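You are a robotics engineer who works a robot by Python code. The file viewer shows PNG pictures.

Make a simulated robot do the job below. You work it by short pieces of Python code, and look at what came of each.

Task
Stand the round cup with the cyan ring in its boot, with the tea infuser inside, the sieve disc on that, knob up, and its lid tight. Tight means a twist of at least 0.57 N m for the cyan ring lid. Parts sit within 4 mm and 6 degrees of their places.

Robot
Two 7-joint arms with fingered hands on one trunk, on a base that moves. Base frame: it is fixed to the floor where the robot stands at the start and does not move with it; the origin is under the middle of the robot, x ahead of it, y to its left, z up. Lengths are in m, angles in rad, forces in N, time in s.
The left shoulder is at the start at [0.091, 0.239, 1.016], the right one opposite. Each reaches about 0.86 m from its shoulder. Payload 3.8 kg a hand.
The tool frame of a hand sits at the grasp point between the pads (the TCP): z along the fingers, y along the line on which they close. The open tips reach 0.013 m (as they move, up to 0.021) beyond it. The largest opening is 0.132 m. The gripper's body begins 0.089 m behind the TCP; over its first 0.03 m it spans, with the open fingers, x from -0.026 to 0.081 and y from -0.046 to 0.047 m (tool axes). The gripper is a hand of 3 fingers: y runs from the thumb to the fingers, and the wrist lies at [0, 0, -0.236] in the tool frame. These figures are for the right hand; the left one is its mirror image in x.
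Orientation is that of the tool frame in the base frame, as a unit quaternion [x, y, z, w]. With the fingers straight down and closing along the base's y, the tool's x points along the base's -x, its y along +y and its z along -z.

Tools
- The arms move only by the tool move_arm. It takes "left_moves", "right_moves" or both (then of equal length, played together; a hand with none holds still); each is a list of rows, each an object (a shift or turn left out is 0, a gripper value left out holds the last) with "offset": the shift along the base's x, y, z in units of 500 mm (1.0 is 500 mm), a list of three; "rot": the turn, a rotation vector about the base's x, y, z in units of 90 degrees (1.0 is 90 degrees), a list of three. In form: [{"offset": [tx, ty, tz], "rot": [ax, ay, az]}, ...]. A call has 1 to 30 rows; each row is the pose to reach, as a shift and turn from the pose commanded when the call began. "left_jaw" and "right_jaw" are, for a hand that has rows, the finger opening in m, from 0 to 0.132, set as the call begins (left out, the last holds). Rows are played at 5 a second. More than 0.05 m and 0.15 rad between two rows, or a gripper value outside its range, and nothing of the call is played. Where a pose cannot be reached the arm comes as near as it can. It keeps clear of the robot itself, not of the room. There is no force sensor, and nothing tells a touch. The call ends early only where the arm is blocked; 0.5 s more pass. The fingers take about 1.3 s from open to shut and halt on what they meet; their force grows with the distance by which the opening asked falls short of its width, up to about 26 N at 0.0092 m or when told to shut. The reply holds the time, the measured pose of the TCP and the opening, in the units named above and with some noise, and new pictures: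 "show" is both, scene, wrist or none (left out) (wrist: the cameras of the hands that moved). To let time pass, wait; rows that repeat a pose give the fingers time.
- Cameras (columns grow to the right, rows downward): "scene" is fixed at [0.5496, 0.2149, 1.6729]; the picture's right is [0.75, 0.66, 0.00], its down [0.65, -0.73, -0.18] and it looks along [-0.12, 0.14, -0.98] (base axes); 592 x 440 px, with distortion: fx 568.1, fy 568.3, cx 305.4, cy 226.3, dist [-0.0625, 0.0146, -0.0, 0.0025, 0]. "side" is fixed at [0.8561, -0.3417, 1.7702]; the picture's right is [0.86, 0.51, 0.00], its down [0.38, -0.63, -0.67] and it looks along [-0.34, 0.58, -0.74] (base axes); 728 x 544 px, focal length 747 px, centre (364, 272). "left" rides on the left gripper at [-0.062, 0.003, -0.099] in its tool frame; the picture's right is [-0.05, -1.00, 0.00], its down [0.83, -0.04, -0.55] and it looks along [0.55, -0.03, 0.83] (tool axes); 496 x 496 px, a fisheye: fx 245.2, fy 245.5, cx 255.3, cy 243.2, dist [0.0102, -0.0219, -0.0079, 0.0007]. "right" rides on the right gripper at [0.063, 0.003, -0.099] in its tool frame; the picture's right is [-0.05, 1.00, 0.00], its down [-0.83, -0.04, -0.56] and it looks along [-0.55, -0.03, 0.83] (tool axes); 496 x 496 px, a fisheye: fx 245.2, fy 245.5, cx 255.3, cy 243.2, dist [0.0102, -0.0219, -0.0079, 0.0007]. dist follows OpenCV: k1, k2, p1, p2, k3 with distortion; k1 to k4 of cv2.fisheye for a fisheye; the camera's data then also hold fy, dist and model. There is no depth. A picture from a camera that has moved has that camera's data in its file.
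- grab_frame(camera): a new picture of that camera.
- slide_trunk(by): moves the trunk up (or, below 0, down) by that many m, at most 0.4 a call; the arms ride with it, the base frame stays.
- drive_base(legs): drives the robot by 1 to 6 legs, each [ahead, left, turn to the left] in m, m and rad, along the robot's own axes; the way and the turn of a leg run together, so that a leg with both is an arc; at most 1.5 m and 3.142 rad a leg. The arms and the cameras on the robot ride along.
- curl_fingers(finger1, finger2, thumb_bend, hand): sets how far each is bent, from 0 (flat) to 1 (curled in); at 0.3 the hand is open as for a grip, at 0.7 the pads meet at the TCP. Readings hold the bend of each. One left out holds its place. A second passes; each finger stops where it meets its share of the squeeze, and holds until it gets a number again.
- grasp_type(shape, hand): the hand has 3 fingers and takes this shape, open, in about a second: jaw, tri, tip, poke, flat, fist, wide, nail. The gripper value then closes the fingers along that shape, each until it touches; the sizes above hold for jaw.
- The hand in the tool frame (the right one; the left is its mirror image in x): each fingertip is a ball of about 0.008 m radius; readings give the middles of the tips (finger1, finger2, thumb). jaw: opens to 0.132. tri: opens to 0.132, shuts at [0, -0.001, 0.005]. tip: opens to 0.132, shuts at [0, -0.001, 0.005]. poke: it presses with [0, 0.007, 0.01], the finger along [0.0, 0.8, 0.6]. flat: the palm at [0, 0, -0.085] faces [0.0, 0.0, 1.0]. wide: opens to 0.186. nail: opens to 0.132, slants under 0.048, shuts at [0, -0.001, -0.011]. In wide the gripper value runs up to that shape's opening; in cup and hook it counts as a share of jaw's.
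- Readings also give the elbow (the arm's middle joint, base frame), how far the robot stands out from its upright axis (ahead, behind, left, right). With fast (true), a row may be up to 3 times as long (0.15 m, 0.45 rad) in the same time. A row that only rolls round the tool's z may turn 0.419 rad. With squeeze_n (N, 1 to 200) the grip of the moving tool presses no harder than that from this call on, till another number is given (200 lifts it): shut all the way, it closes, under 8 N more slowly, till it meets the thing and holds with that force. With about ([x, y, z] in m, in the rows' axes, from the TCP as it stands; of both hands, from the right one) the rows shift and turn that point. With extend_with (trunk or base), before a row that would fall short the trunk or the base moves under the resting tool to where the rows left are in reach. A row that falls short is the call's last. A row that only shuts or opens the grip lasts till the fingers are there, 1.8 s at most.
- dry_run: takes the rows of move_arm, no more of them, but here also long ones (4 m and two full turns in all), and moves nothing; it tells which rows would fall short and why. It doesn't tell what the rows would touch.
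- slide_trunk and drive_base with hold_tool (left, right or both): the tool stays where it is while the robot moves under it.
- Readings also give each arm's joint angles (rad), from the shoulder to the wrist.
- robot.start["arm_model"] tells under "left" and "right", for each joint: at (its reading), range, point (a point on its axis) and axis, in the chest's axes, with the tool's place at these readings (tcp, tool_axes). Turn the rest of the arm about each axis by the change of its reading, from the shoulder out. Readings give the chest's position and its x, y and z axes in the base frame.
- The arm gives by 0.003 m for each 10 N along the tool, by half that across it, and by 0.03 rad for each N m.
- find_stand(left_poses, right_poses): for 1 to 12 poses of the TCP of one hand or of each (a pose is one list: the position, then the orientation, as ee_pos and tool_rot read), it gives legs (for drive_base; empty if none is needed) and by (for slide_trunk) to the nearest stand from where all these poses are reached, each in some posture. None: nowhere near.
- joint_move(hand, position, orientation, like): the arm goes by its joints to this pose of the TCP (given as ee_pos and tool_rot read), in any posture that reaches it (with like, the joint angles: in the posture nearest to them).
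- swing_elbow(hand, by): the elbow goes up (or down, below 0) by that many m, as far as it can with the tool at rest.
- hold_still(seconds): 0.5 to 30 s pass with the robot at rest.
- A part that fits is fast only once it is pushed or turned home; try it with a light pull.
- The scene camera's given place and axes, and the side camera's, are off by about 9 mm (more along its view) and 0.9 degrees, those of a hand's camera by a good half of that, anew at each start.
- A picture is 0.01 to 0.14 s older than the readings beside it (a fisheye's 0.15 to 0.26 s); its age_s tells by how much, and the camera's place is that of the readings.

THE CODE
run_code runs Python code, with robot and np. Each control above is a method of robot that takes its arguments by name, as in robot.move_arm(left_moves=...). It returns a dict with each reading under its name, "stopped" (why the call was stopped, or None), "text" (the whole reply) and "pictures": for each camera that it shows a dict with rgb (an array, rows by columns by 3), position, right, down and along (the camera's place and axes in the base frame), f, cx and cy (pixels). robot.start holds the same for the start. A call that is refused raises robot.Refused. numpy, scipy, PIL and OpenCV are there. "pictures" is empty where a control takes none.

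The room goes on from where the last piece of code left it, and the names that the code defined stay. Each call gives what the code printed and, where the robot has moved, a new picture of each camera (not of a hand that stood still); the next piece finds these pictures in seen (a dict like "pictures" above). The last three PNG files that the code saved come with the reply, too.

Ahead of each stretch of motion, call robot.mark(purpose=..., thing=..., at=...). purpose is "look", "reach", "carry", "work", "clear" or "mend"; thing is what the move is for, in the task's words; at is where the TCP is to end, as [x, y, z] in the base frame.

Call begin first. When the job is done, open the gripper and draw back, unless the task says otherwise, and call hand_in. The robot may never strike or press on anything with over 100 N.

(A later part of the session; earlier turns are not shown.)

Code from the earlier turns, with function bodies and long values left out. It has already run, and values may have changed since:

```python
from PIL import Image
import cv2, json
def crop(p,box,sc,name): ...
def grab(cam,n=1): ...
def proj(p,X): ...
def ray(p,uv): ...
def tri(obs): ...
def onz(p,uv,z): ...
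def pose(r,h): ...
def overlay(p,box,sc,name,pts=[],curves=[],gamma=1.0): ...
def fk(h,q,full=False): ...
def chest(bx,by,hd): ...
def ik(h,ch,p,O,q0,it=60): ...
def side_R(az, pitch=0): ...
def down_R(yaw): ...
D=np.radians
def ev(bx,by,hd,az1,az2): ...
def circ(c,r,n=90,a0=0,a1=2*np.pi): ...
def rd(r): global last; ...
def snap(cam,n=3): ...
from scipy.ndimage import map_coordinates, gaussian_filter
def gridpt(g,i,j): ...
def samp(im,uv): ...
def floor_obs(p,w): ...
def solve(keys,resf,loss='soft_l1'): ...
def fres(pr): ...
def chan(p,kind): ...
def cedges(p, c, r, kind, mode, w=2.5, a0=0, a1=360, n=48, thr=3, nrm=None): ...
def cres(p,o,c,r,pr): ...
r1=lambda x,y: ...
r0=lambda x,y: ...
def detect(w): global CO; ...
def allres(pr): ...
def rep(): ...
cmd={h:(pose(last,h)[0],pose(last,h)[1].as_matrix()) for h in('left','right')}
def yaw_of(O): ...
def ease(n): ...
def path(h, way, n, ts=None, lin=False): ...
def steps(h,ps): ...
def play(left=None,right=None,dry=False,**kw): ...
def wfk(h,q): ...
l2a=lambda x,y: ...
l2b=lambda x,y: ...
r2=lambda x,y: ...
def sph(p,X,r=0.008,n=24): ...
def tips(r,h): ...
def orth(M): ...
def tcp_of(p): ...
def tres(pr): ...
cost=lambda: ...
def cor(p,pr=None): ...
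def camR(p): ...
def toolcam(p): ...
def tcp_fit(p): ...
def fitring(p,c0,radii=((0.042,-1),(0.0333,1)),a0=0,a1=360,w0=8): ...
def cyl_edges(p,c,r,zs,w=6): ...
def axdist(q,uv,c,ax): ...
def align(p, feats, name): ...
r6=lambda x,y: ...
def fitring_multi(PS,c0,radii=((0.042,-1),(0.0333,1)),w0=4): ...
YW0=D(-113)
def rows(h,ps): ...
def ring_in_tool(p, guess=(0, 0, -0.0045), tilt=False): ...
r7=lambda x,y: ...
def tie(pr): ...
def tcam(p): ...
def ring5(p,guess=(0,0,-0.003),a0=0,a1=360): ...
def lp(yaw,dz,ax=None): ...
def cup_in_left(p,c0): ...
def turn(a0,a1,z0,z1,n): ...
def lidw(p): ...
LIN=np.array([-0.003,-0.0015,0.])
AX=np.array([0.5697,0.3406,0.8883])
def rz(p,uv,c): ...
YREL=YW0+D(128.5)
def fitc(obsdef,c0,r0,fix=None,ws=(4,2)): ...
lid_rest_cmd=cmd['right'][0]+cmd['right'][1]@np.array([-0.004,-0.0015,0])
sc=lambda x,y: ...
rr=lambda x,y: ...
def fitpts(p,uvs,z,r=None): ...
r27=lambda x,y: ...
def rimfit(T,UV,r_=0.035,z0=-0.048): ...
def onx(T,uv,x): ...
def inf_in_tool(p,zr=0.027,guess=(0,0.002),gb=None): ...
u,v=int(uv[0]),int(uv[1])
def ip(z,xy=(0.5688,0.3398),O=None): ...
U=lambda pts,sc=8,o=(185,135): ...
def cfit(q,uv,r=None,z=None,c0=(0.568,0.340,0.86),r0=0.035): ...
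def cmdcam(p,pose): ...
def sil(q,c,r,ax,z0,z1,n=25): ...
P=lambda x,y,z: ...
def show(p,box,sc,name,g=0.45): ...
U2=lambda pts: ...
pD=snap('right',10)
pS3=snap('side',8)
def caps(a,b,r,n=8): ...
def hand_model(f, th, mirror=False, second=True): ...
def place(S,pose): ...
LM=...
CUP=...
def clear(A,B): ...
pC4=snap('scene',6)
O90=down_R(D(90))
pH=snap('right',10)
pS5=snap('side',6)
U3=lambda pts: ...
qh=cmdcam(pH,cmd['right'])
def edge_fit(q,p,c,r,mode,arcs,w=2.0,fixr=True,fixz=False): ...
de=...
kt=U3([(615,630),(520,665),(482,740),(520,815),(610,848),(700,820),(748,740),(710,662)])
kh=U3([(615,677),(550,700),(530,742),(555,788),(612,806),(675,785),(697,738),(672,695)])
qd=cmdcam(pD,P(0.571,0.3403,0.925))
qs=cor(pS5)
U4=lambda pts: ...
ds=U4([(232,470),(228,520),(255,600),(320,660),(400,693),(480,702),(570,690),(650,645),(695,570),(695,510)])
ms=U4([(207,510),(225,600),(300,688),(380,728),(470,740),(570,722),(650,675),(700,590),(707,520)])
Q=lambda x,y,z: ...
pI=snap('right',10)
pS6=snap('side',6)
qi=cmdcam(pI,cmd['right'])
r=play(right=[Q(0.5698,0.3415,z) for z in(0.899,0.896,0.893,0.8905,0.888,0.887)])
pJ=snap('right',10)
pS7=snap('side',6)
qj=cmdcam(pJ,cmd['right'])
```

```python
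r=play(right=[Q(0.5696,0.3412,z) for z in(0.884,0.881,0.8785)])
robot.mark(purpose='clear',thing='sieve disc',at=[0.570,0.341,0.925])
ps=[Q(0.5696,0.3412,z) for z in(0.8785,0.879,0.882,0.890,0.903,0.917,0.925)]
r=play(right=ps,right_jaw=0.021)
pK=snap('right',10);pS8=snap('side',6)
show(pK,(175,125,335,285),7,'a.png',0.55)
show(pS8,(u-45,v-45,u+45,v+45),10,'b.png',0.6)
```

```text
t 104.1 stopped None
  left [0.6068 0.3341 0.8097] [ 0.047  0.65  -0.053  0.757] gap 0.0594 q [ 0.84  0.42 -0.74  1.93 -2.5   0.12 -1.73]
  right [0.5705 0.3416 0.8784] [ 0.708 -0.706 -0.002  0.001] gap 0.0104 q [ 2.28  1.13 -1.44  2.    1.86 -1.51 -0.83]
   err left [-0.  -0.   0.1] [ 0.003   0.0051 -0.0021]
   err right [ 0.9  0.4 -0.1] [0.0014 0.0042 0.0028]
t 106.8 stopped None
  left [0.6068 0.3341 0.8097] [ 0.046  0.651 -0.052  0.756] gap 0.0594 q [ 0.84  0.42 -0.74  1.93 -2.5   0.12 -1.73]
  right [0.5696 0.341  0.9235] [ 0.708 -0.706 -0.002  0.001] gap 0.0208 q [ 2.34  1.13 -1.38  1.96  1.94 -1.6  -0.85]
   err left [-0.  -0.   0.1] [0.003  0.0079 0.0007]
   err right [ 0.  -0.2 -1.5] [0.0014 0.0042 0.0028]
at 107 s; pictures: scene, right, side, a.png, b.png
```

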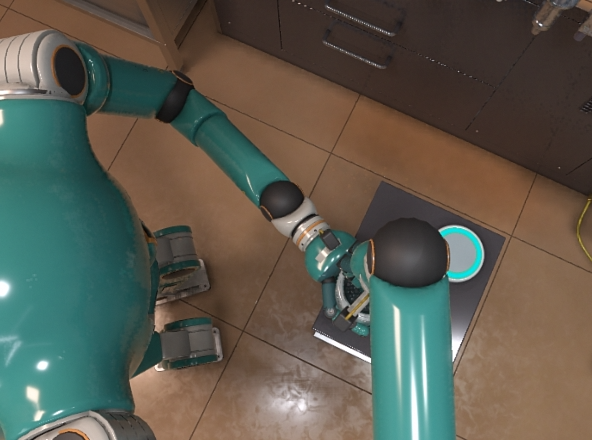

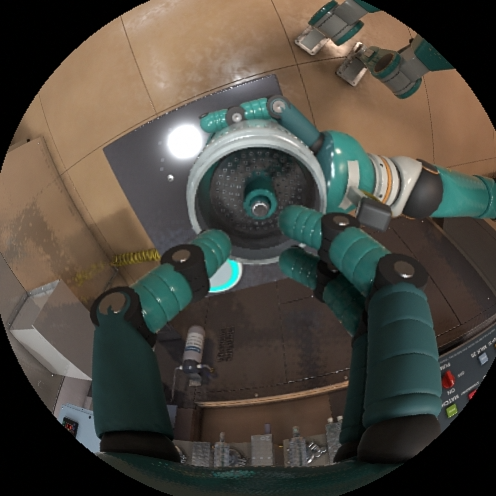

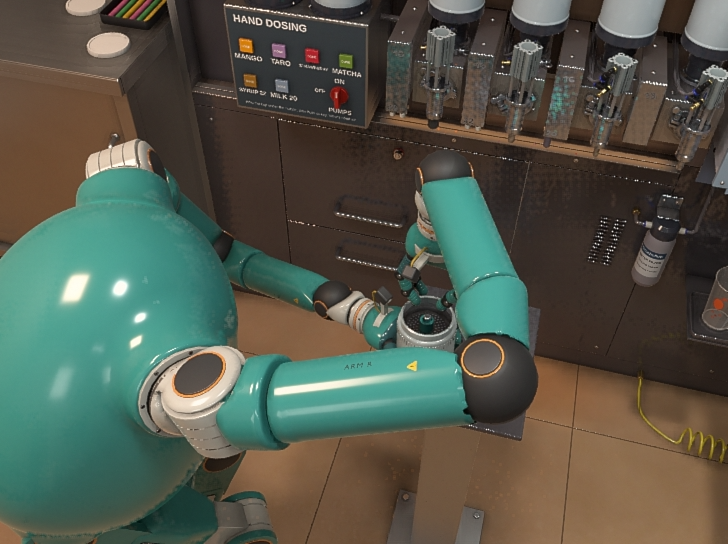

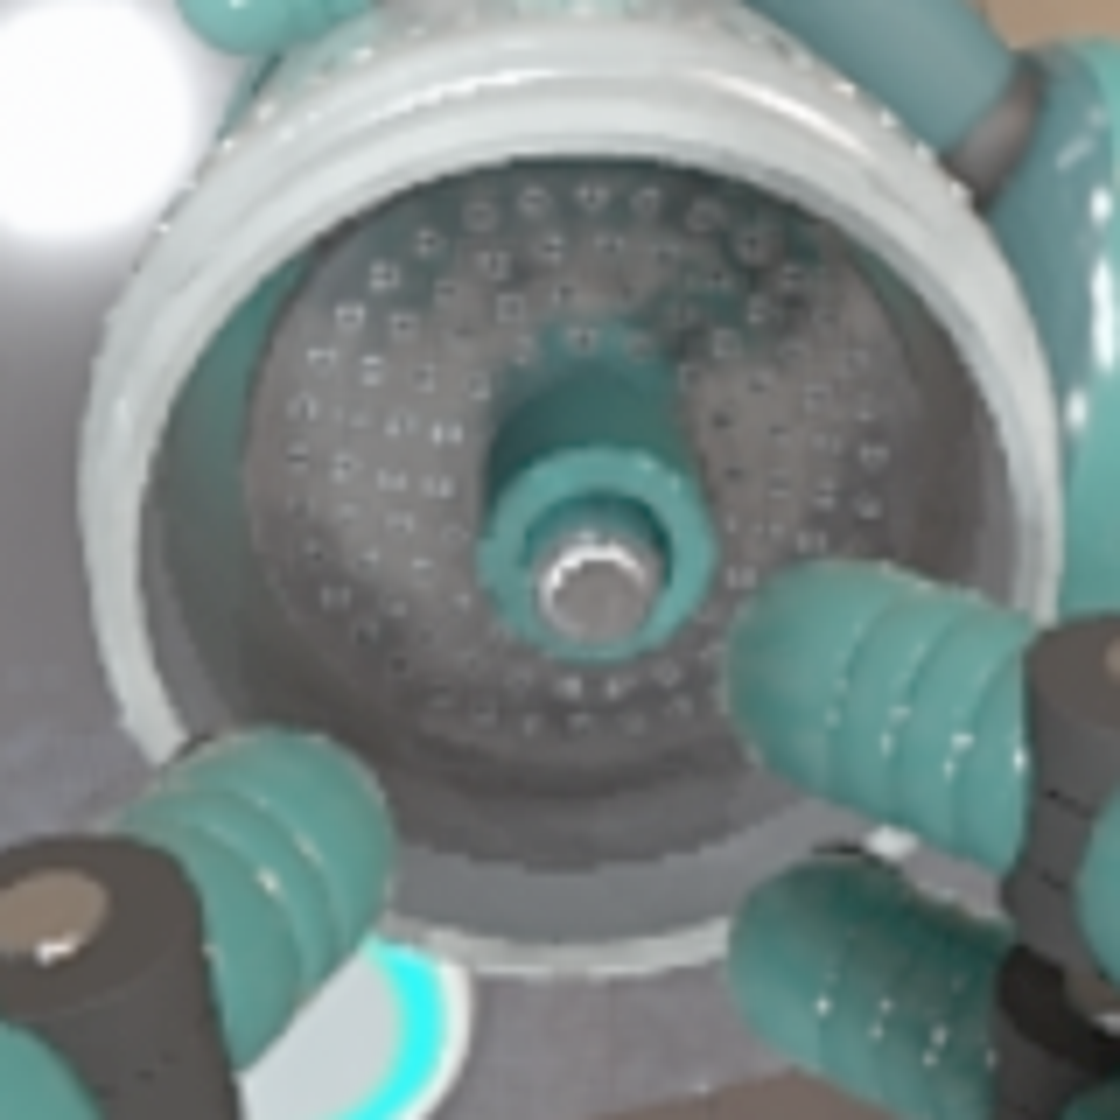

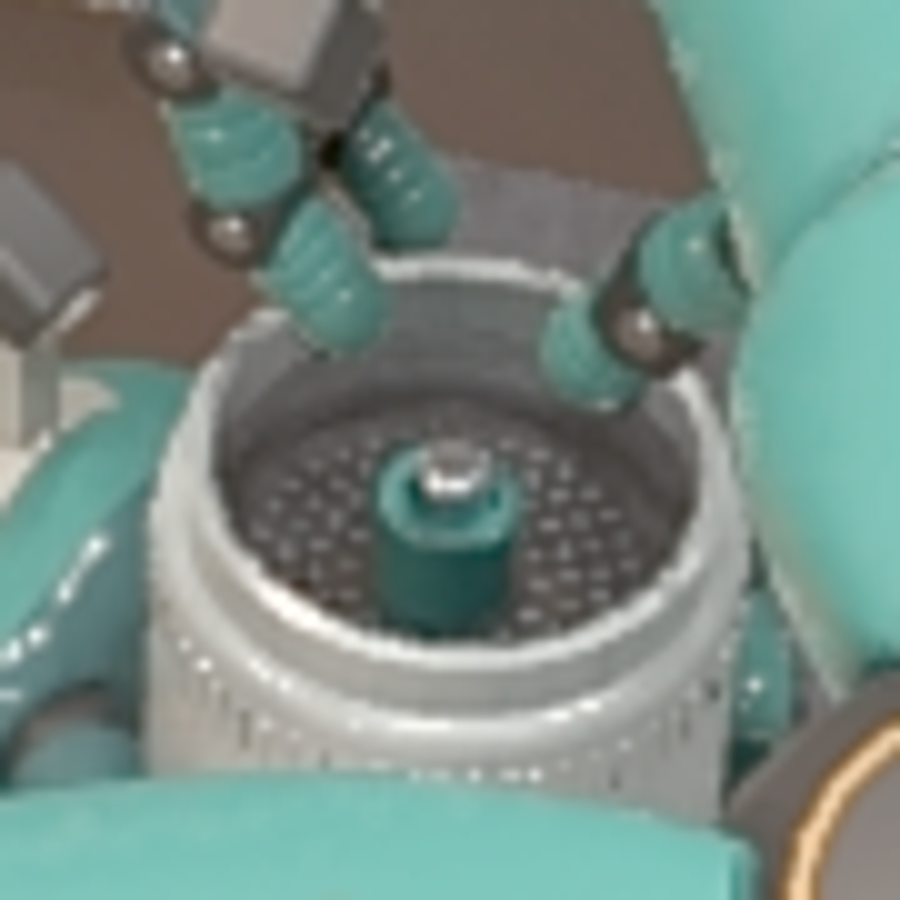

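```python
qk=cmdcam(pK,cmd['right']);U5=lambda pts:U(pts,7,(175,125))
mk=edge_fit(qk,pK,[0.568,0.3405,0.883],0.0383,1,[(190,355)],w=3,fixz=True);print('mouth',mk)
kt=U5([(598,447),(515,478),(480,555),(515,630),(595,663),(680,630),(718,555),(685,480)])
print('knob',cfit(qk,kt,z=0.883-0.0155)[:2],'rod',onz(qk,U5([(597,590)]),0.875).round(4))
print(AX,LIN,lid_rest_cmd,YREL,YW0)
O200=down_R(D(200));LINn=np.array([0.001,-0.002,0])
LG=np.array([0.6402,0.4951,0])-O200@LINn;print(LG)
way=[(np.array([0.597,0.405,0.925]),down_R(D(128))),(np.array([0.632,0.478,0.865]),down_R(D(172))),(LG+[0,0,0.782],O200)]
ps=path('right',way,16,ts=np.array([0,38,82,110])/110);print(steps('right',ps))
RO=hand_model([(0.066,-0.052),(0.070,-0.018),(0.066,0.005)],[(-0.066,-0.052),(-0.070,-0.018),(-0.067,0.004)])
for p_ in ps+[(LG+[0,0,0.748],O200)]:
    A=place(RO,p_);print(p_[0].round(3),clear(A,LM)[0],clear(A,CUP)[0])
r=play(right=ps+[(LG+[0,0,0.748],O200)],dry=True)
```

```text
mouth (array([0.5682, 0.3406, 0.883 , 0.0383]), np.float64(0.23), 42)
knob (array([0.5663, 0.3449, 0.8675]), np.float64(0.0114)) rod [[0.5667 0.3448 0.875 ]]
[0.5697 0.3406 0.8883] [-0.003  -0.0015  0.    ] [0.640166   0.49514981 0.748     ] 0.2705260340591209 -1.9722220547535925
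[0.63994435 0.49287859 0.        ]
(np.float64(0.025), 0.148)
[0.571 0.345 0.925] 0.032 0.036
[0.574 0.352 0.925] 0.032 0.034
[0.578 0.363 0.925] 0.034 0.031
[0.585 0.377 0.925] 0.037 0.029
[0.591 0.391 0.925] 0.042 0.024
[0.597 0.405 0.925] 0.049 0.021
[0.604 0.42  0.922] 0.057 0.019
[0.612 0.437 0.913] 0.065 0.017
[0.62  0.453 0.9  ] 0.057 0.012
[0.626 0.467 0.885] 0.043 0.019
[0.631 0.477 0.868] 0.032 0.025
[0.635 0.483 0.85 ] 0.025 0.034
[0.637 0.489 0.825] 0.029 0.042
[0.639 0.491 0.804] 0.035 0.05
[0.64  0.493 0.79 ] 0.039 0.056
[0.64  0.493 0.782] 0.041 0.058
[0.64  0.493 0.748] 0.041 0.057
right hand would fall short: row 14, 15, 16, 17 (row 14: joint 7 at its end (1 is at the shoulder); short by 0.008 m and 0.052 rad; another posture of the arm reaches the last pose; with extend_with the robot looks for a place from which the rows are in reach)
right fingertips at the last pose, as now bent (base frame): [[0.658, 0.479, 0.743], [0.636, 0.47, 0.743], [0.634, 0.51, 0.744]]
at 107 s; pictures: scene, side
```

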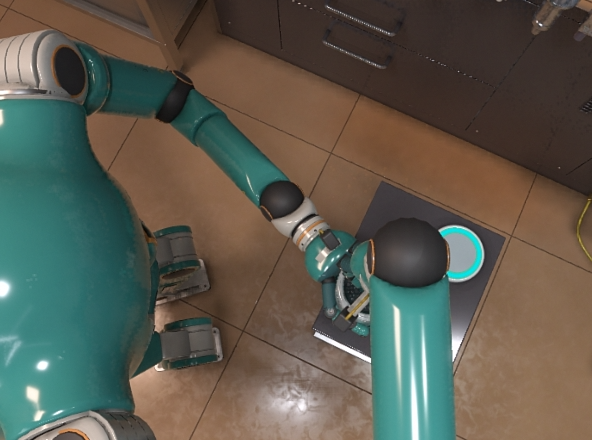

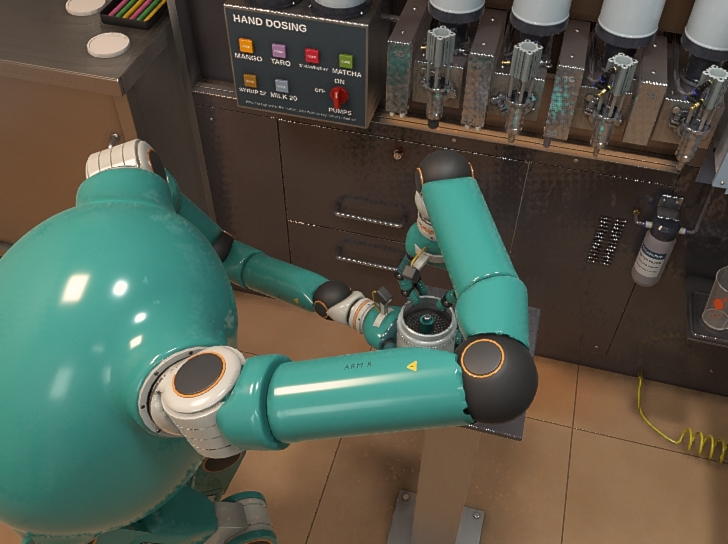

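```python
qq=cor(pC4)
mC=edge_fit(qq,pC4,[0.5686,0.3405,0.882],0.0383,1,[(100,345)],w=2,fixr=False,fixz=True);print('scene mouth',mC)
mCo=edge_fit(qq,pC4,[0.5686,0.3405,0.862],0.0462,-1,[(100,330)],w=1.5,fixr=False,fixz=True);print('scene outer',mCo)
g=pC4['rgb'].astype(float).mean(2);u0=proj(qq,np.array([0.5686,0.3405,0.874]))[0];yy,xx=np.mgrid[:g.shape[0],:g.shape[1]]
c_=u0.copy()
for i in range(4):
    w=np.clip(g-45,0,40)*(np.hypot(xx-c_[0],yy-c_[1])<6.5);c_=np.array([(w*xx).sum(),(w*yy).sum()])/w.sum()
rc=onz(qq,c_[None],0.874)[0];print('scene rod',rc.round(4),(rc-mC[0][:3]).round(4))
# both hand pictures, warped to the plane of the rod top, centred on their own mouth fits
def warp(q,p,c,z,half=0.05,n=700,g=0.5):
    s=np.linspace(-half,half,n);X,Y=np.meshgrid(c[0]+s,c[1]-s);uv=proj(q,np.c_[X.ravel(),Y.ravel(),np.full(n*n,z)]).reshape(n,n,2).astype(np.float32)
    im=cv2.remap((255*(p['rgb']/255.)**g).astype(np.uint8),uv[...,0],uv[...,1],cv2.INTER_CUBIC)
    k=n/(2*half)
    cv2.drawMarker(im,(n//2,n//2),(255,0,0),cv2.MARKER_CROSS,30,1);cv2.circle(im,(n//2,n//2),int(round(0.006*k)),(255,0,0),1)
    return im
ims=[]
for q_,p_ in((qd,pD),(qk,pK)):
    mm=edge_fit(q_,p_,[0.5686,0.3405,0.883],0.0383,1,[(165,380),(82,98)],w=3);print(mm)
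    ims.append(warp(q_,p_,mm[0][:3],mm[0][2]-0.008,half=0.02,n=500))
for p_ in(pS3,pS8):
    q_=cor(p_);mm=edge_fit(q_,p_,[0.5675,0.341,0.882],0.0383,1,[(190,400)],w=1.5,fixz=True);print(mm)
    ims.append(warp(q_,p_,mm[0][:3],mm[0][2]-0.008,half=0.02,n=500))
Image.fromarray(np.vstack([np.hstack(ims[:2]),np.hstack(ims[2:])])).save('a.png')
Image.fromarray(warp(qq,pC4,mC[0][:3],0.874,half=0.02,n=500)).save('b.png')
```

```text
scene mouth (array([0.5679, 0.34  , 0.882 , 0.0381]), np.float64(0.15), 62)
scene outer (array([0.5682, 0.3399, 0.862 , 0.0465]), np.float64(0.55), 55)
scene rod [0.5679 0.34   0.874 ] [ 0.     0.    -0.008]
(array([0.5694, 0.3395, 0.8841, 0.0383]), np.float64(0.19), 55)
(array([0.5683, 0.3403, 0.8847, 0.0383]), np.float64(0.17), 55)
(array([0.5669, 0.3415, 0.882 , 0.0383]), np.float64(0.22), 53)
(array([0.5671, 0.341 , 0.882 , 0.0383]), np.float64(0.19), 53)
at 107 s; pictures: a.png, b.png
```

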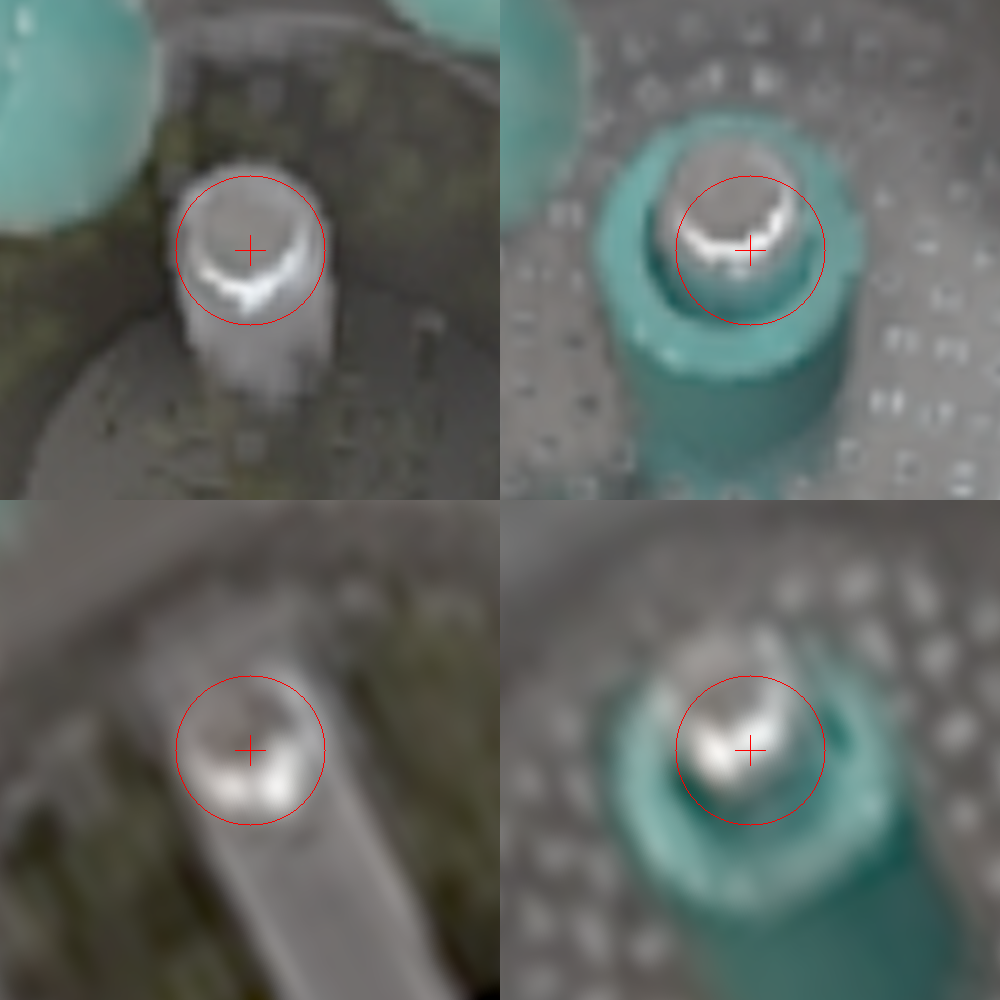

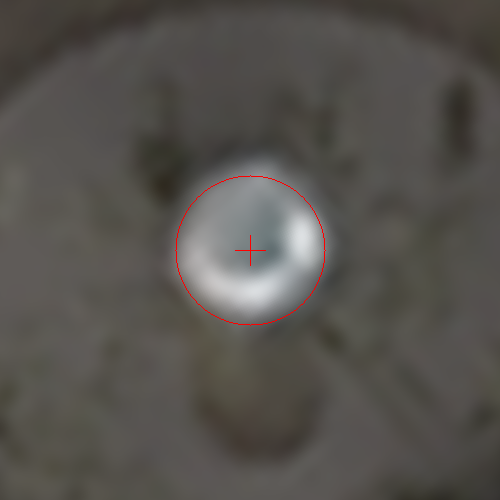

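```python
robot.mark(purpose='mend',thing='tea infuser',at=[0.5722,0.3402,0.880])
ps=[Q(0.5698,0.342,0.915),Q(0.5700,0.3430,0.900),Q(0.5700,0.3433,0.889),Q(0.5700,0.3433,0.883),Q(0.5700,0.3433,0.880)]
r=play(right=ps,right_jaw=0.010)
print(r['right_fingertips'])
pL=snap('right',10);pS9=snap('side',6)
show(pL,(160,150,360,330),6,'a.png',0.55)
show(pS9,(u-45,v-45,u+45,v+45),10,'b.png',0.6)
ql=cmdcam(pL,cmd['right'])
print('mouth',edge_fit(ql,pL,[0.568,0.3405,0.883],0.0383,1,[(195,350)],w=3))
```

```text
t 108.1 stopped None
  left [0.6069 0.334  0.8096] [ 0.047  0.65  -0.053  0.756] gap 0.0594 q [ 0.84  0.42 -0.75  1.92 -2.5   0.11 -1.73]
  right [0.5702 0.3426 0.8816] [ 0.708 -0.706 -0.002  0.001] gap 0.0094 q [ 2.26  1.12 -1.42  1.99  1.85 -1.52 -0.83]
   err left [ 0.1 -0.1  0. ] [ 0.0031  0.0064 -0.0022]
   err right [ 0.2 -0.7  1.6] [0.0014 0.0042 0.0028]
[[0.0121, 0.0121, 0.0044], [-0.0116, 0.0132, 0.005], [0.0, -0.0145, 0.0035]]
mouth (array([0.5678, 0.3397, 0.8812, 0.0383]), np.float64(0.08), 38)
at 108 s; pictures: scene, right, side, a.png, b.png
```

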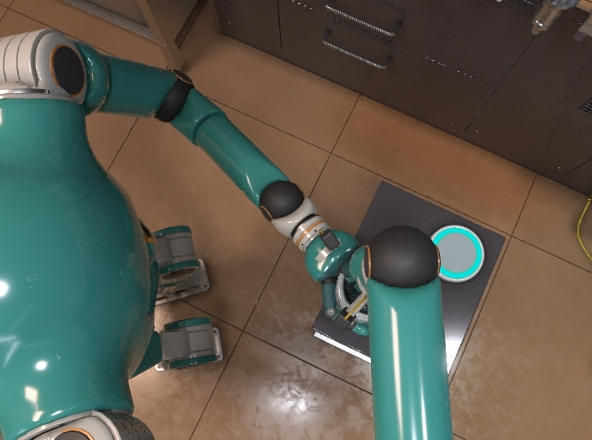

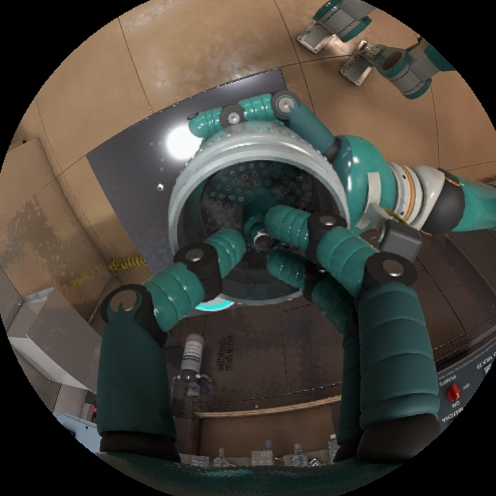

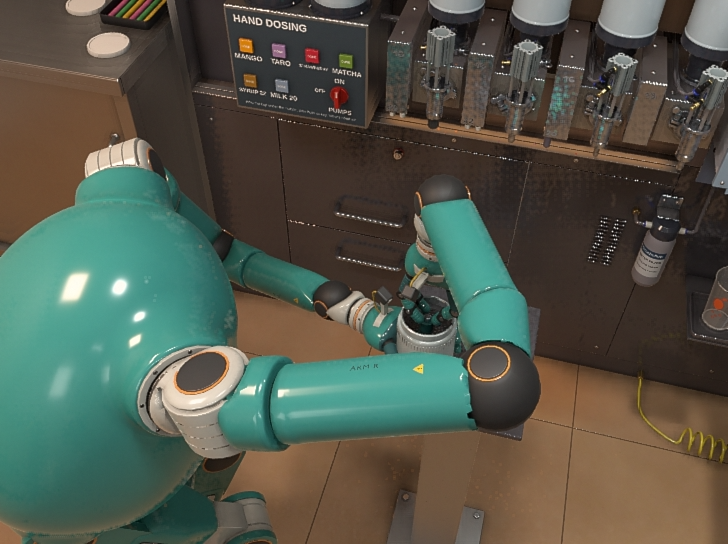

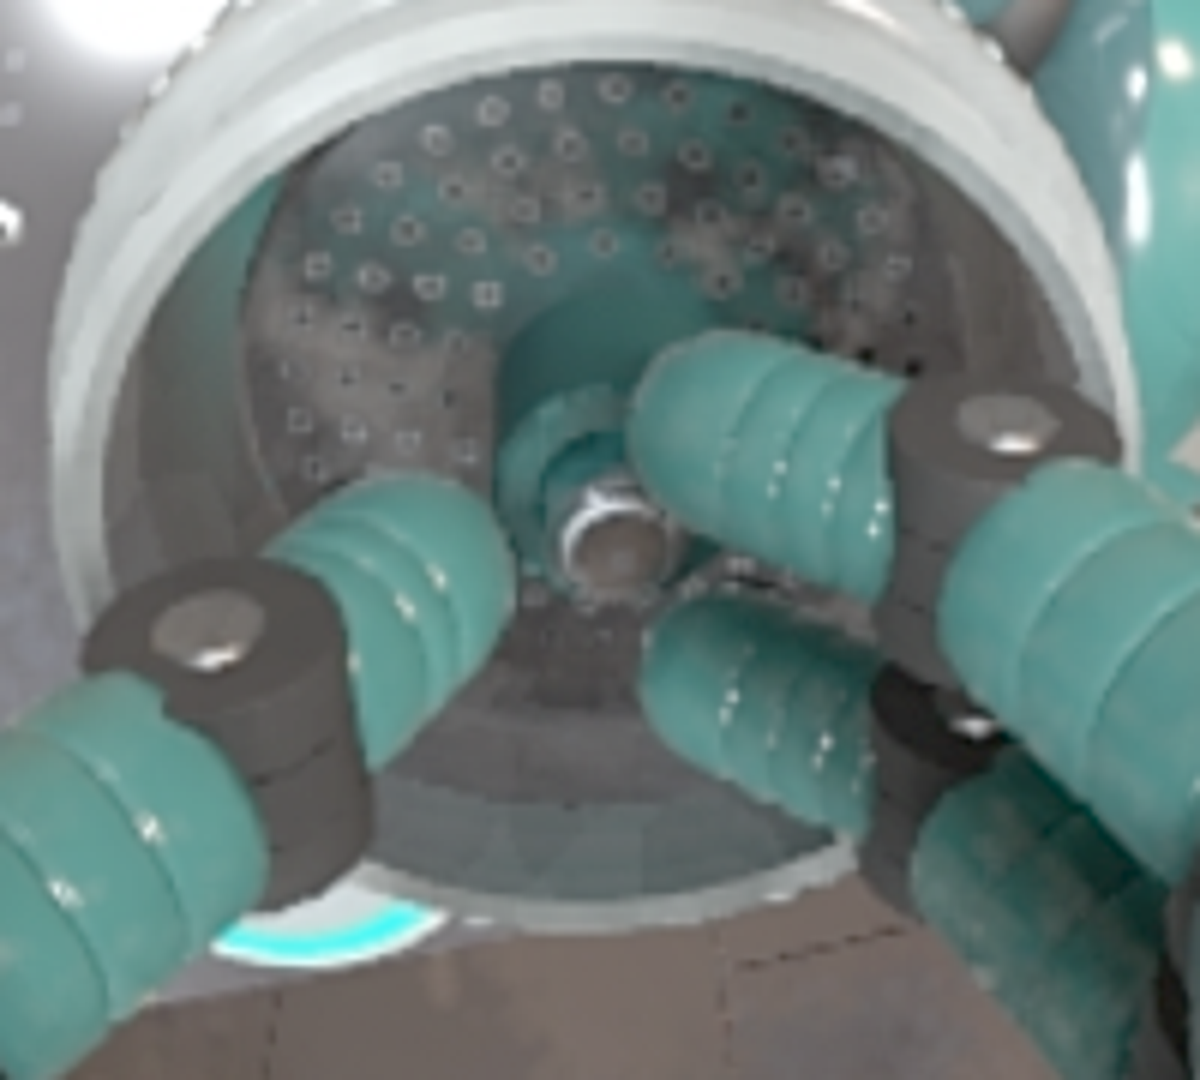

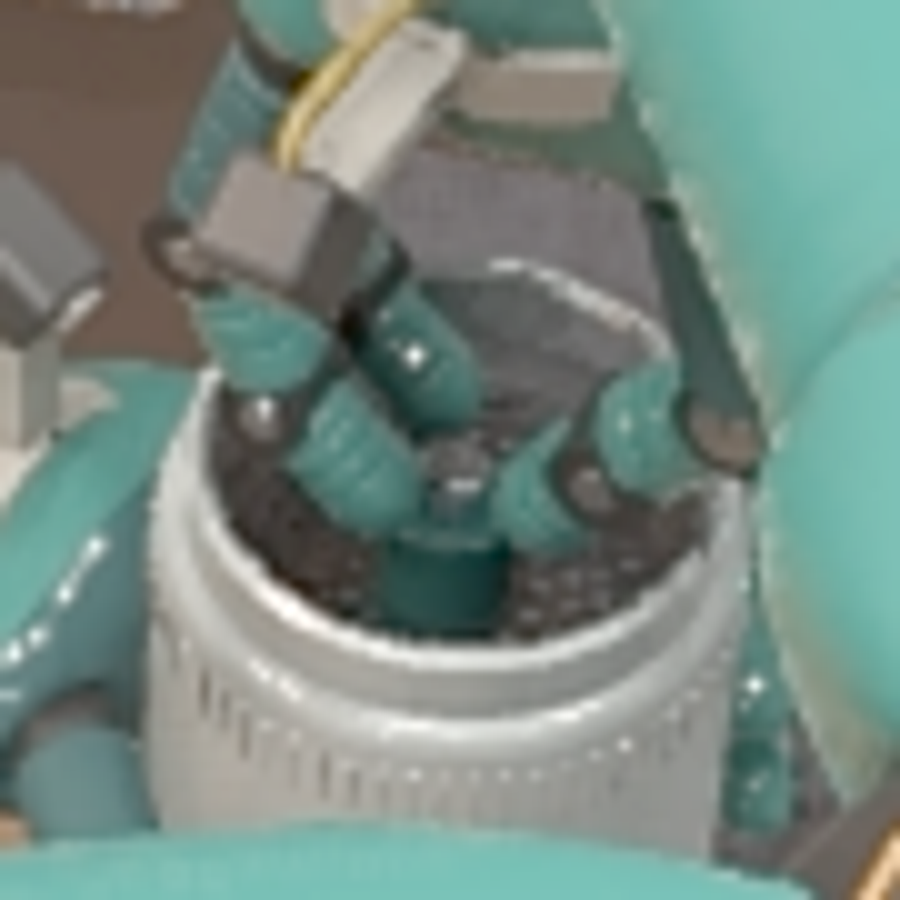

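```python
r=play(right=[Q(0.5703,0.3429,0.878),Q(0.5703,0.3429,0.8772)])
pM0=snap('right',3)
r=play(right=[cmd['right']],right_jaw=0.0008,squeeze_n=5)
print(r['right_fingertips'])
pM=snap('right',8)
show(pM0,(190,180,330,310),6,'b.png',0.55)
show(pM,(160,150,360,330),6,'a.png',0.55)
qm=cmdcam(pM,cmd['right'])
print('mouth',edge_fit(qm,pM,[0.568,0.3405,0.883],0.0383,1,[(195,350)],w=3))
```

```text
t 109.0 stopped None
  left [0.606  0.3343 0.8095] [ 0.048  0.651 -0.051  0.756] gap 0.0594 q [ 0.84  0.42 -0.75  1.92 -2.5   0.11 -1.73]
  right [0.5708 0.3412 0.8799] [ 0.708 -0.706 -0.003  0.001] gap 0.0102 q [ 2.26  1.12 -1.42  2.    1.85 -1.52 -0.83]
   err left [-0.8  0.2 -0.1] [ 0.0073  0.0076 -0.0004]
   err right [ 0.5 -1.7  2.7] [0.0028 0.0057 0.0028]
t 109.9 stopped None
  left [0.6063 0.3343 0.8093] [ 0.048  0.651 -0.051  0.756] gap 0.0594 q [ 0.84  0.42 -0.75  1.92 -2.5   0.11 -1.73]
  right [0.5689 0.3431 0.8808] [ 0.709 -0.705 -0.002  0.001] gap 0.0042 q [ 2.26  1.12 -1.42  2.    1.85 -1.52 -0.83]
   err left [-0.5  0.2 -0.3] [ 0.0073  0.0076 -0.0004]
   err right [-1.4  0.2  3.6] [0.0014 0.0042 0.0057]
[[0.0122, 0.0064, 0.005], [-0.0119, 0.0108, 0.0051], [-0.0009, -0.0126, 0.0031]]
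mouth (array([0.568 , 0.341 , 0.8824, 0.0383]), np.float64(0.25), 15)
at 110 s; pictures: scene, right, side, b.png, a.png
```

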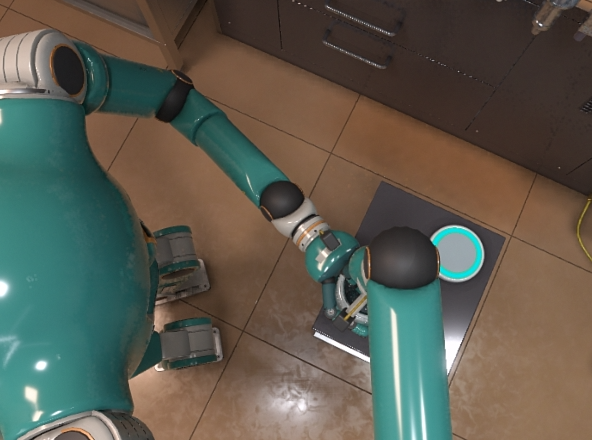

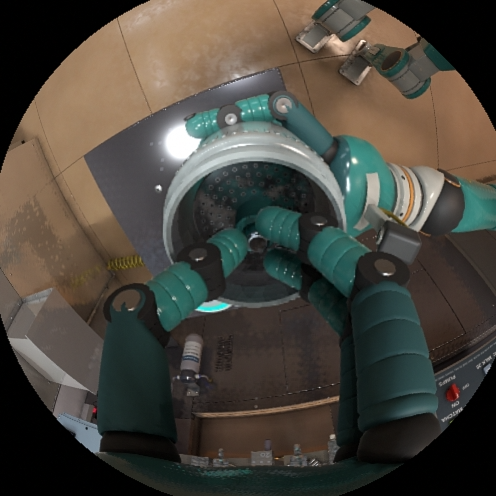

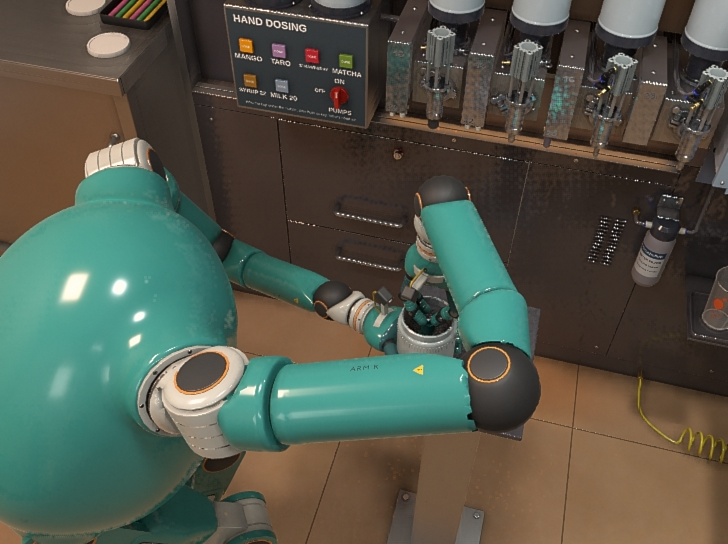

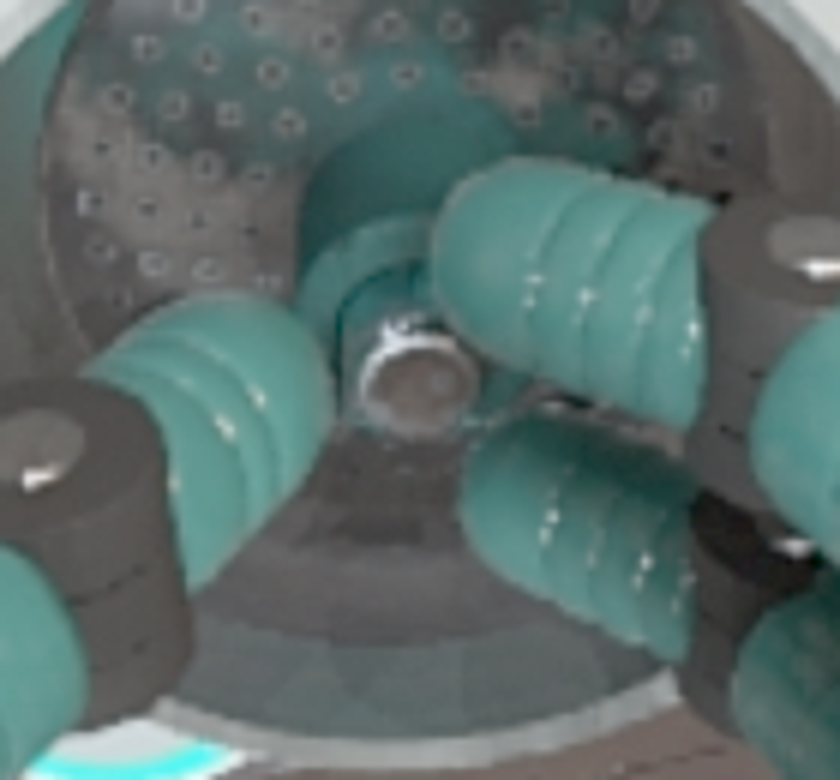

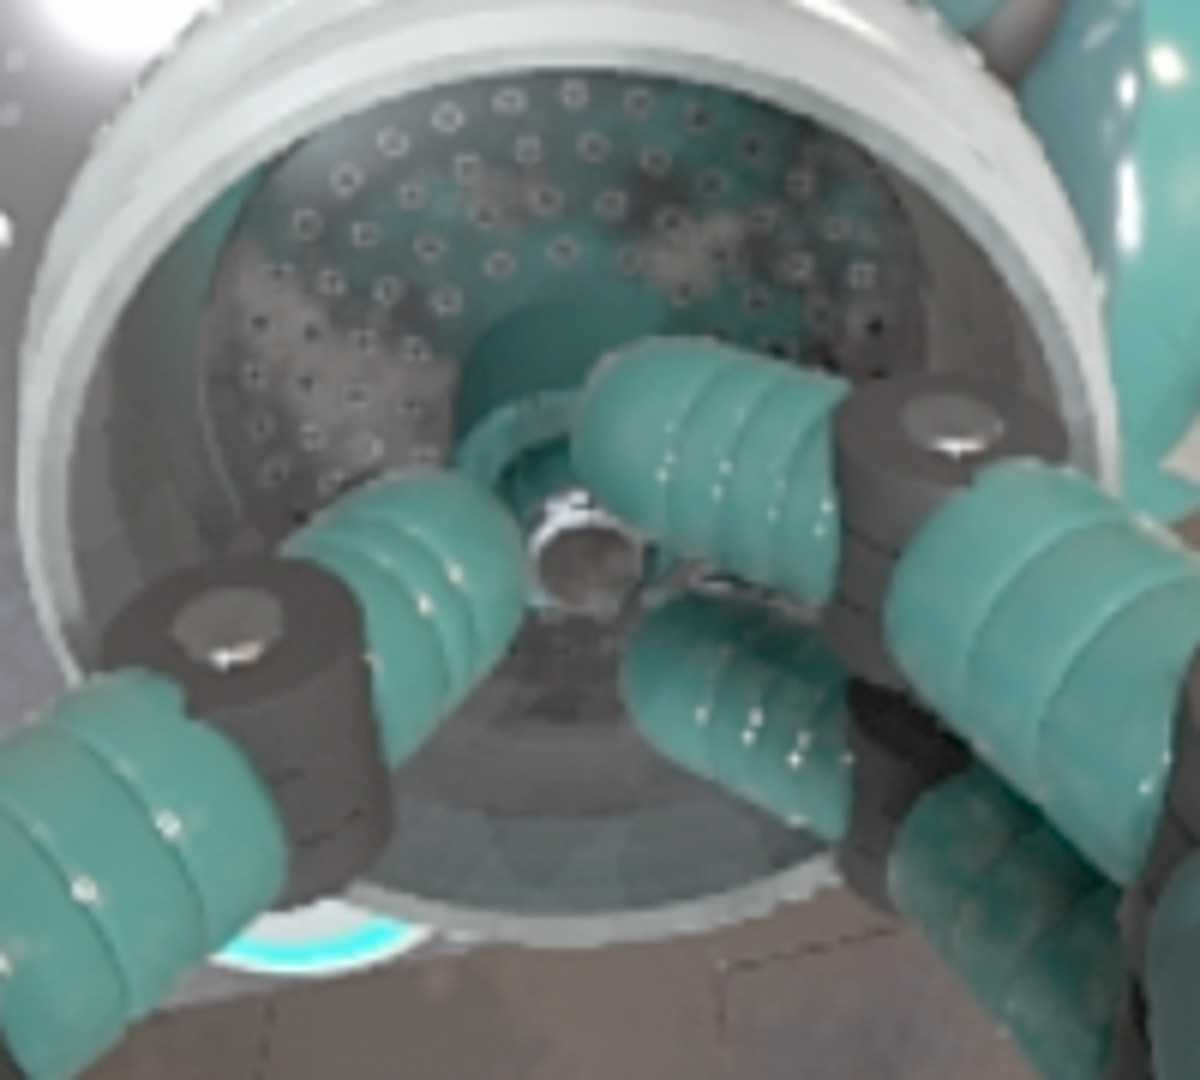

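```python
r=play(right=[Q(0.5698,0.3429,0.880),Q(0.5696,0.3429,0.8825),Q(0.5698,0.3418,0.8832),Q(0.5702,0.3400,0.8832),Q(0.5702,0.3400,0.8832)])
print(r['right_fingertips'])
pN=snap('right',10);pS10=snap('side',6)
show(pN,(160,150,360,330),6,'a.png',0.55)
show(pS10,(u-45,v-45,u+45,v+45),10,'b.png',0.6)
qn=cmdcam(pN,cmd['right'])
print('mouth',edge_fit(qn,pN,[0.568,0.3405,0.883],0.0383,1,[(195,350)],w=4))
```

```text
t 111.2 stopped None
  left [0.6056 0.3345 0.81  ] [ 0.047  0.651 -0.052  0.756] gap 0.0594 q [ 0.84  0.42 -0.75  1.92 -2.5   0.11 -1.73]
  right [0.5705 0.3406 0.8848] [ 0.708 -0.706 -0.001  0.   ] gap 0.0006 q [ 2.26  1.13 -1.41  2.    1.86 -1.52 -0.83]
   err left [-1.2  0.4  0.4] [ 0.0045  0.0078 -0.0006]
   err right [0.3 0.6 1.6] [0.0014 0.0014 0.0028]
[[0.0118, 0.0052, 0.0045], [-0.0116, 0.0078, 0.0053], [-0.0002, -0.0069, 0.0032]]
mouth (array([0.5678, 0.3393, 0.8836, 0.0383]), np.float64(0.11), 39)
at 111 s; pictures: scene, right, side, a.png, b.png
```

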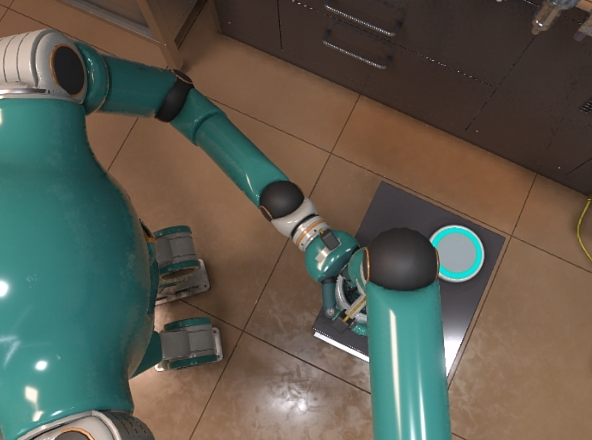

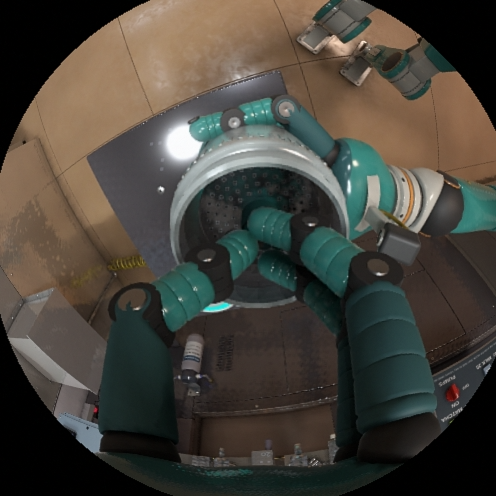

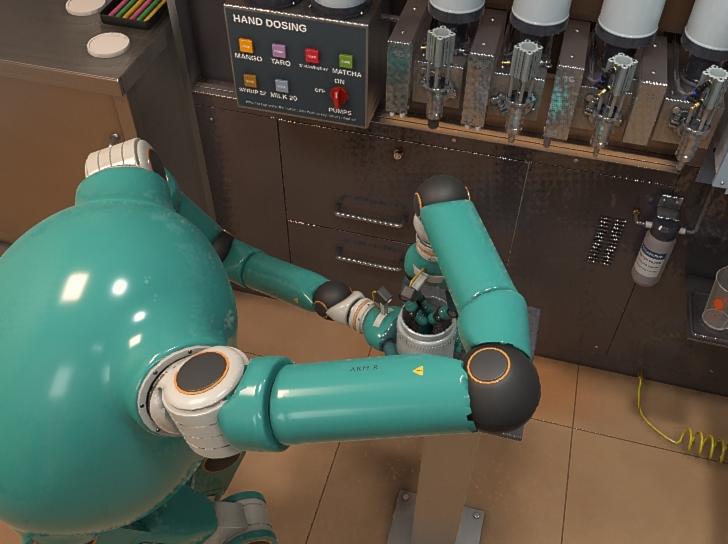

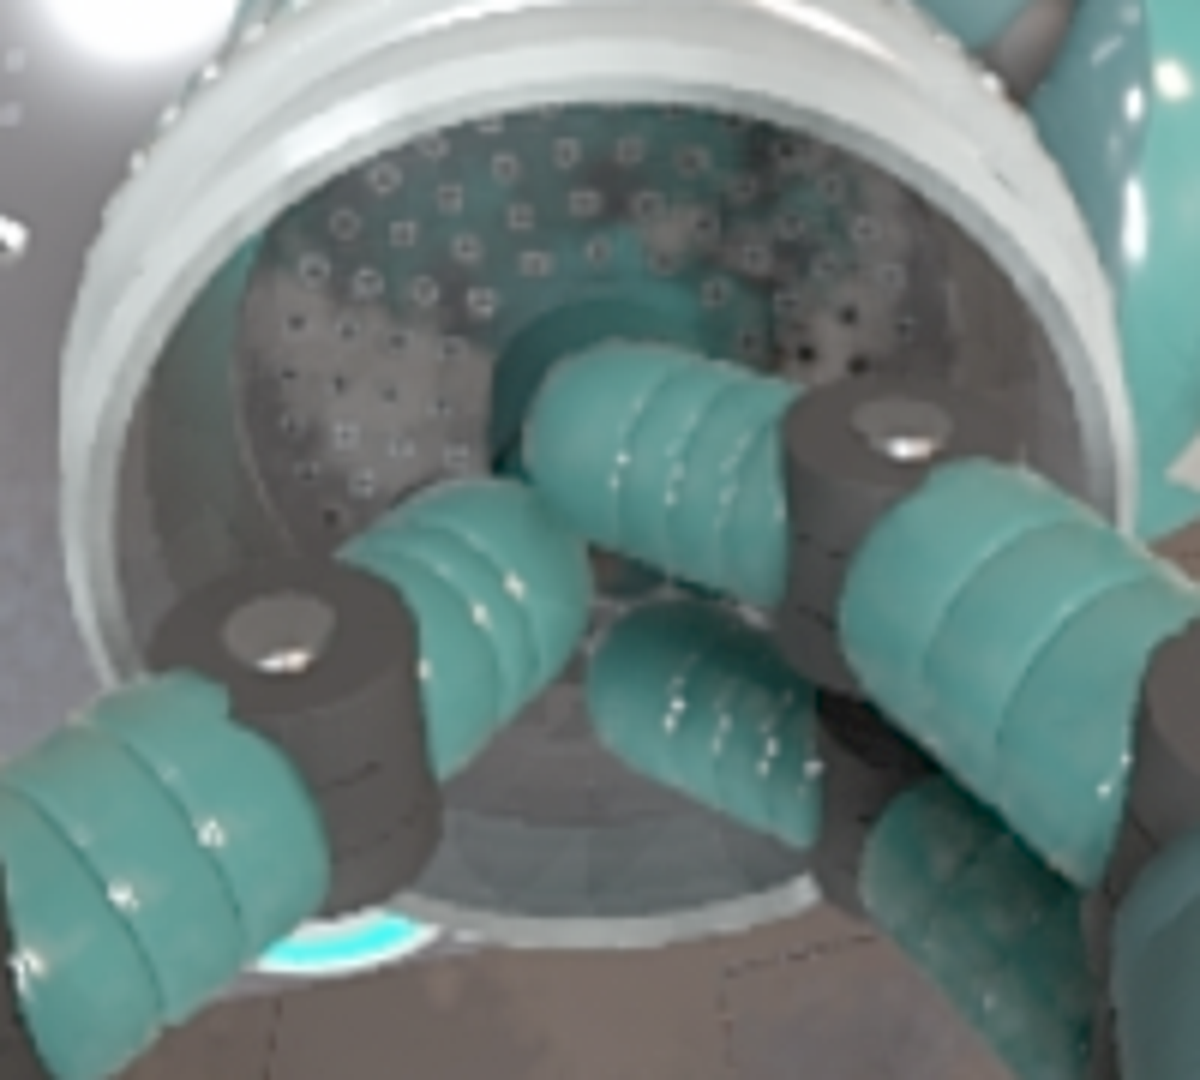

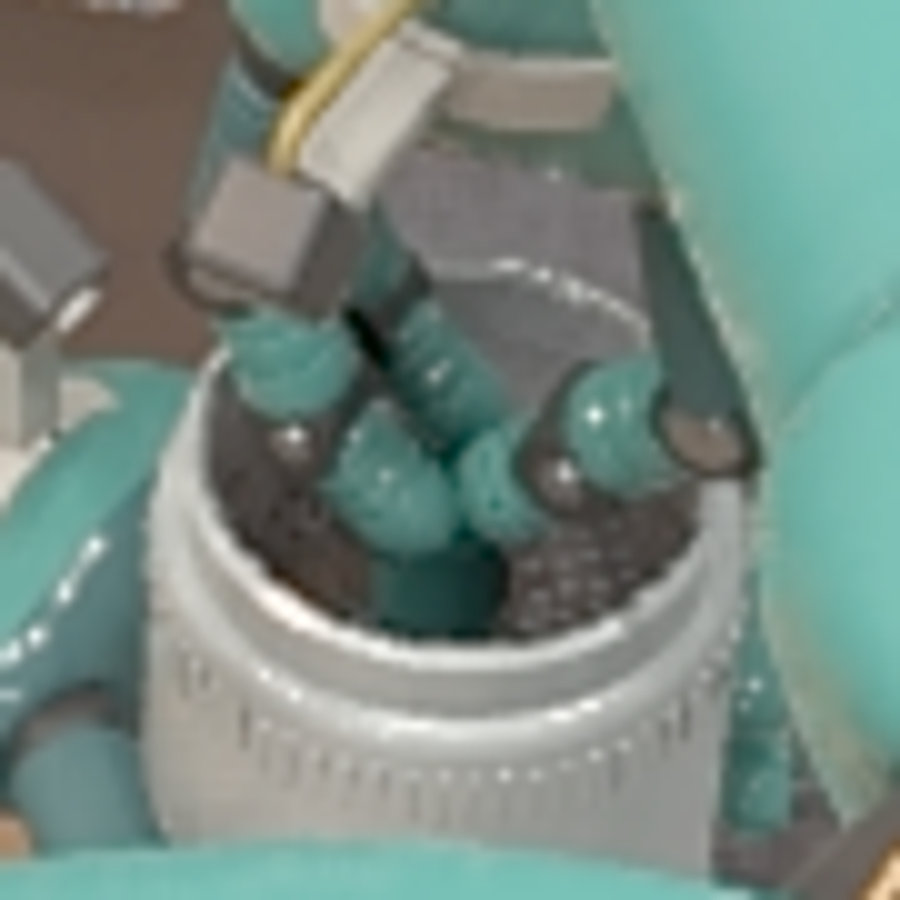

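```python
hL=U2([(487,293),(540,258),(603,243),(720,282),(430,285),(470,241),(524,208),(586,194),(650,197),(710,215),(757,246),(407,230),(455,190),(508,161),(570,146),(632,142),(694,154)])
hN=U2([(481,299),(535,263),(598,250),(716,292),(425,291),(466,247),(519,216),(583,202),(646,205),(705,222),(754,256),(403,233),(450,198),(504,166),(566,153),(628,151),(691,160)])
hM=U2([(445,300),(499,264),(563,249),(683,290),(387,291),(429,247),(484,214),(546,200),(610,203),(671,220),(720,252),(365,233),(411,194),(466,165),(529,150),(592,147),(655,159)])
res={}
for nm,q_,p_,h in(('L',ql,pL,hL),('M',qm,pM,hM),('N',qn,pN,hN)):
    mm=edge_fit(q_,p_,[0.5678,0.3395,0.882],0.0383,1,[(165,375),(75,100)],w=5)
    mm=edge_fit(q_,p_,mm[0][:3],0.0383,1,[(165,375),(75,100)],w=2);c=mm[0][:3]
    X=onz(q_,h,c[2]-0.034)-c;res[nm]=X
    print(nm,mm,X.mean(0).round(4))
print((res['M']-res['L']).mean(0).round(4),(res['N']-res['L']).mean(0).round(4),(res['N']-res['L']).std(0).round(4))
```

```text
L (array([0.568 , 0.3399, 0.8796, 0.0383]), np.float64(0.2), 48) [ 0.0014 -0.0148 -0.034 ]
M (array([0.5692, 0.338 , 0.883 , 0.0383]), np.float64(0.18), 38) [ 0.004  -0.0152 -0.034 ]
N (array([0.568 , 0.3394, 0.8825, 0.0383]), np.float64(0.25), 54) [ 0.002  -0.0168 -0.034 ]
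[ 0.0026 -0.0004  0.    ] [ 0.0006 -0.002   0.    ] [0.0001 0.0002 0.    ]
at 111 s; pictures: none, as the robot has not moved
```

```python
r=play(right=[Q(0.5702,0.3400,z) for z in(0.886,0.892,0.901,0.908,0.911)],right_jaw=0.016)
pO=snap('right',10);pS11=snap('side',8)
qo=cmdcam(pO,cmd['right'])
ims=[]
for q_,p_ in((qk,pK),(qo,pO)):
    mm=edge_fit(q_,p_,[0.568,0.340,0.883],0.0383,1,[(165,380),(82,98)],w=4);mm=edge_fit(q_,p_,mm[0][:3],0.0383,1,[(165,380),(82,98)],w=2);print(mm)
    ims.append(warp(q_,p_,mm[0][:3],mm[0][2]-0.008,half=0.02,n=500))
for p_ in(pS8,pS11):
    q_=cor(p_);mm=edge_fit(q_,p_,[0.5670,0.341,0.882],0.0383,1,[(190,400)],w=1.5,fixz=True);print(mm)
    ims.append(warp(q_,p_,mm[0][:3],mm[0][2]-0.008,half=0.02,n=500))
Image.fromarray(np.vstack([np.hstack(ims[:2]),np.hstack(ims[2:])])).save('a.png')
show(pO,(175,125,345,295),6,'b.png',0.55)
```

```text
t 112.6 stopped None
  left [0.6056 0.3346 0.81  ] [ 0.046  0.65  -0.052  0.757] gap 0.0594 q [ 0.84  0.42 -0.75  1.92 -2.5   0.11 -1.73]
  right [0.5702 0.3398 0.912 ] [ 0.708 -0.706 -0.001  0.001] gap 0.0148 q [ 2.3   1.13 -1.38  1.98  1.91 -1.58 -0.84]
   err left [-1.2  0.5  0.4] [0.0028 0.0051 0.0007]
   err right [ 0.  -0.2  1. ] [0.     0.0028 0.0028]
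(array([0.5683, 0.3403, 0.8848, 0.0383]), np.float64(0.17), 55)
(array([0.5677, 0.3403, 0.884 , 0.0383]), np.float64(0.21), 54)
(array([0.5671, 0.341 , 0.882 , 0.0383]), np.float64(0.19), 53)
(array([0.567 , 0.341 , 0.882 , 0.0383]), np.float64(0.3), 53)
at 113 s; pictures: scene, right, side, a.png, b.png
```

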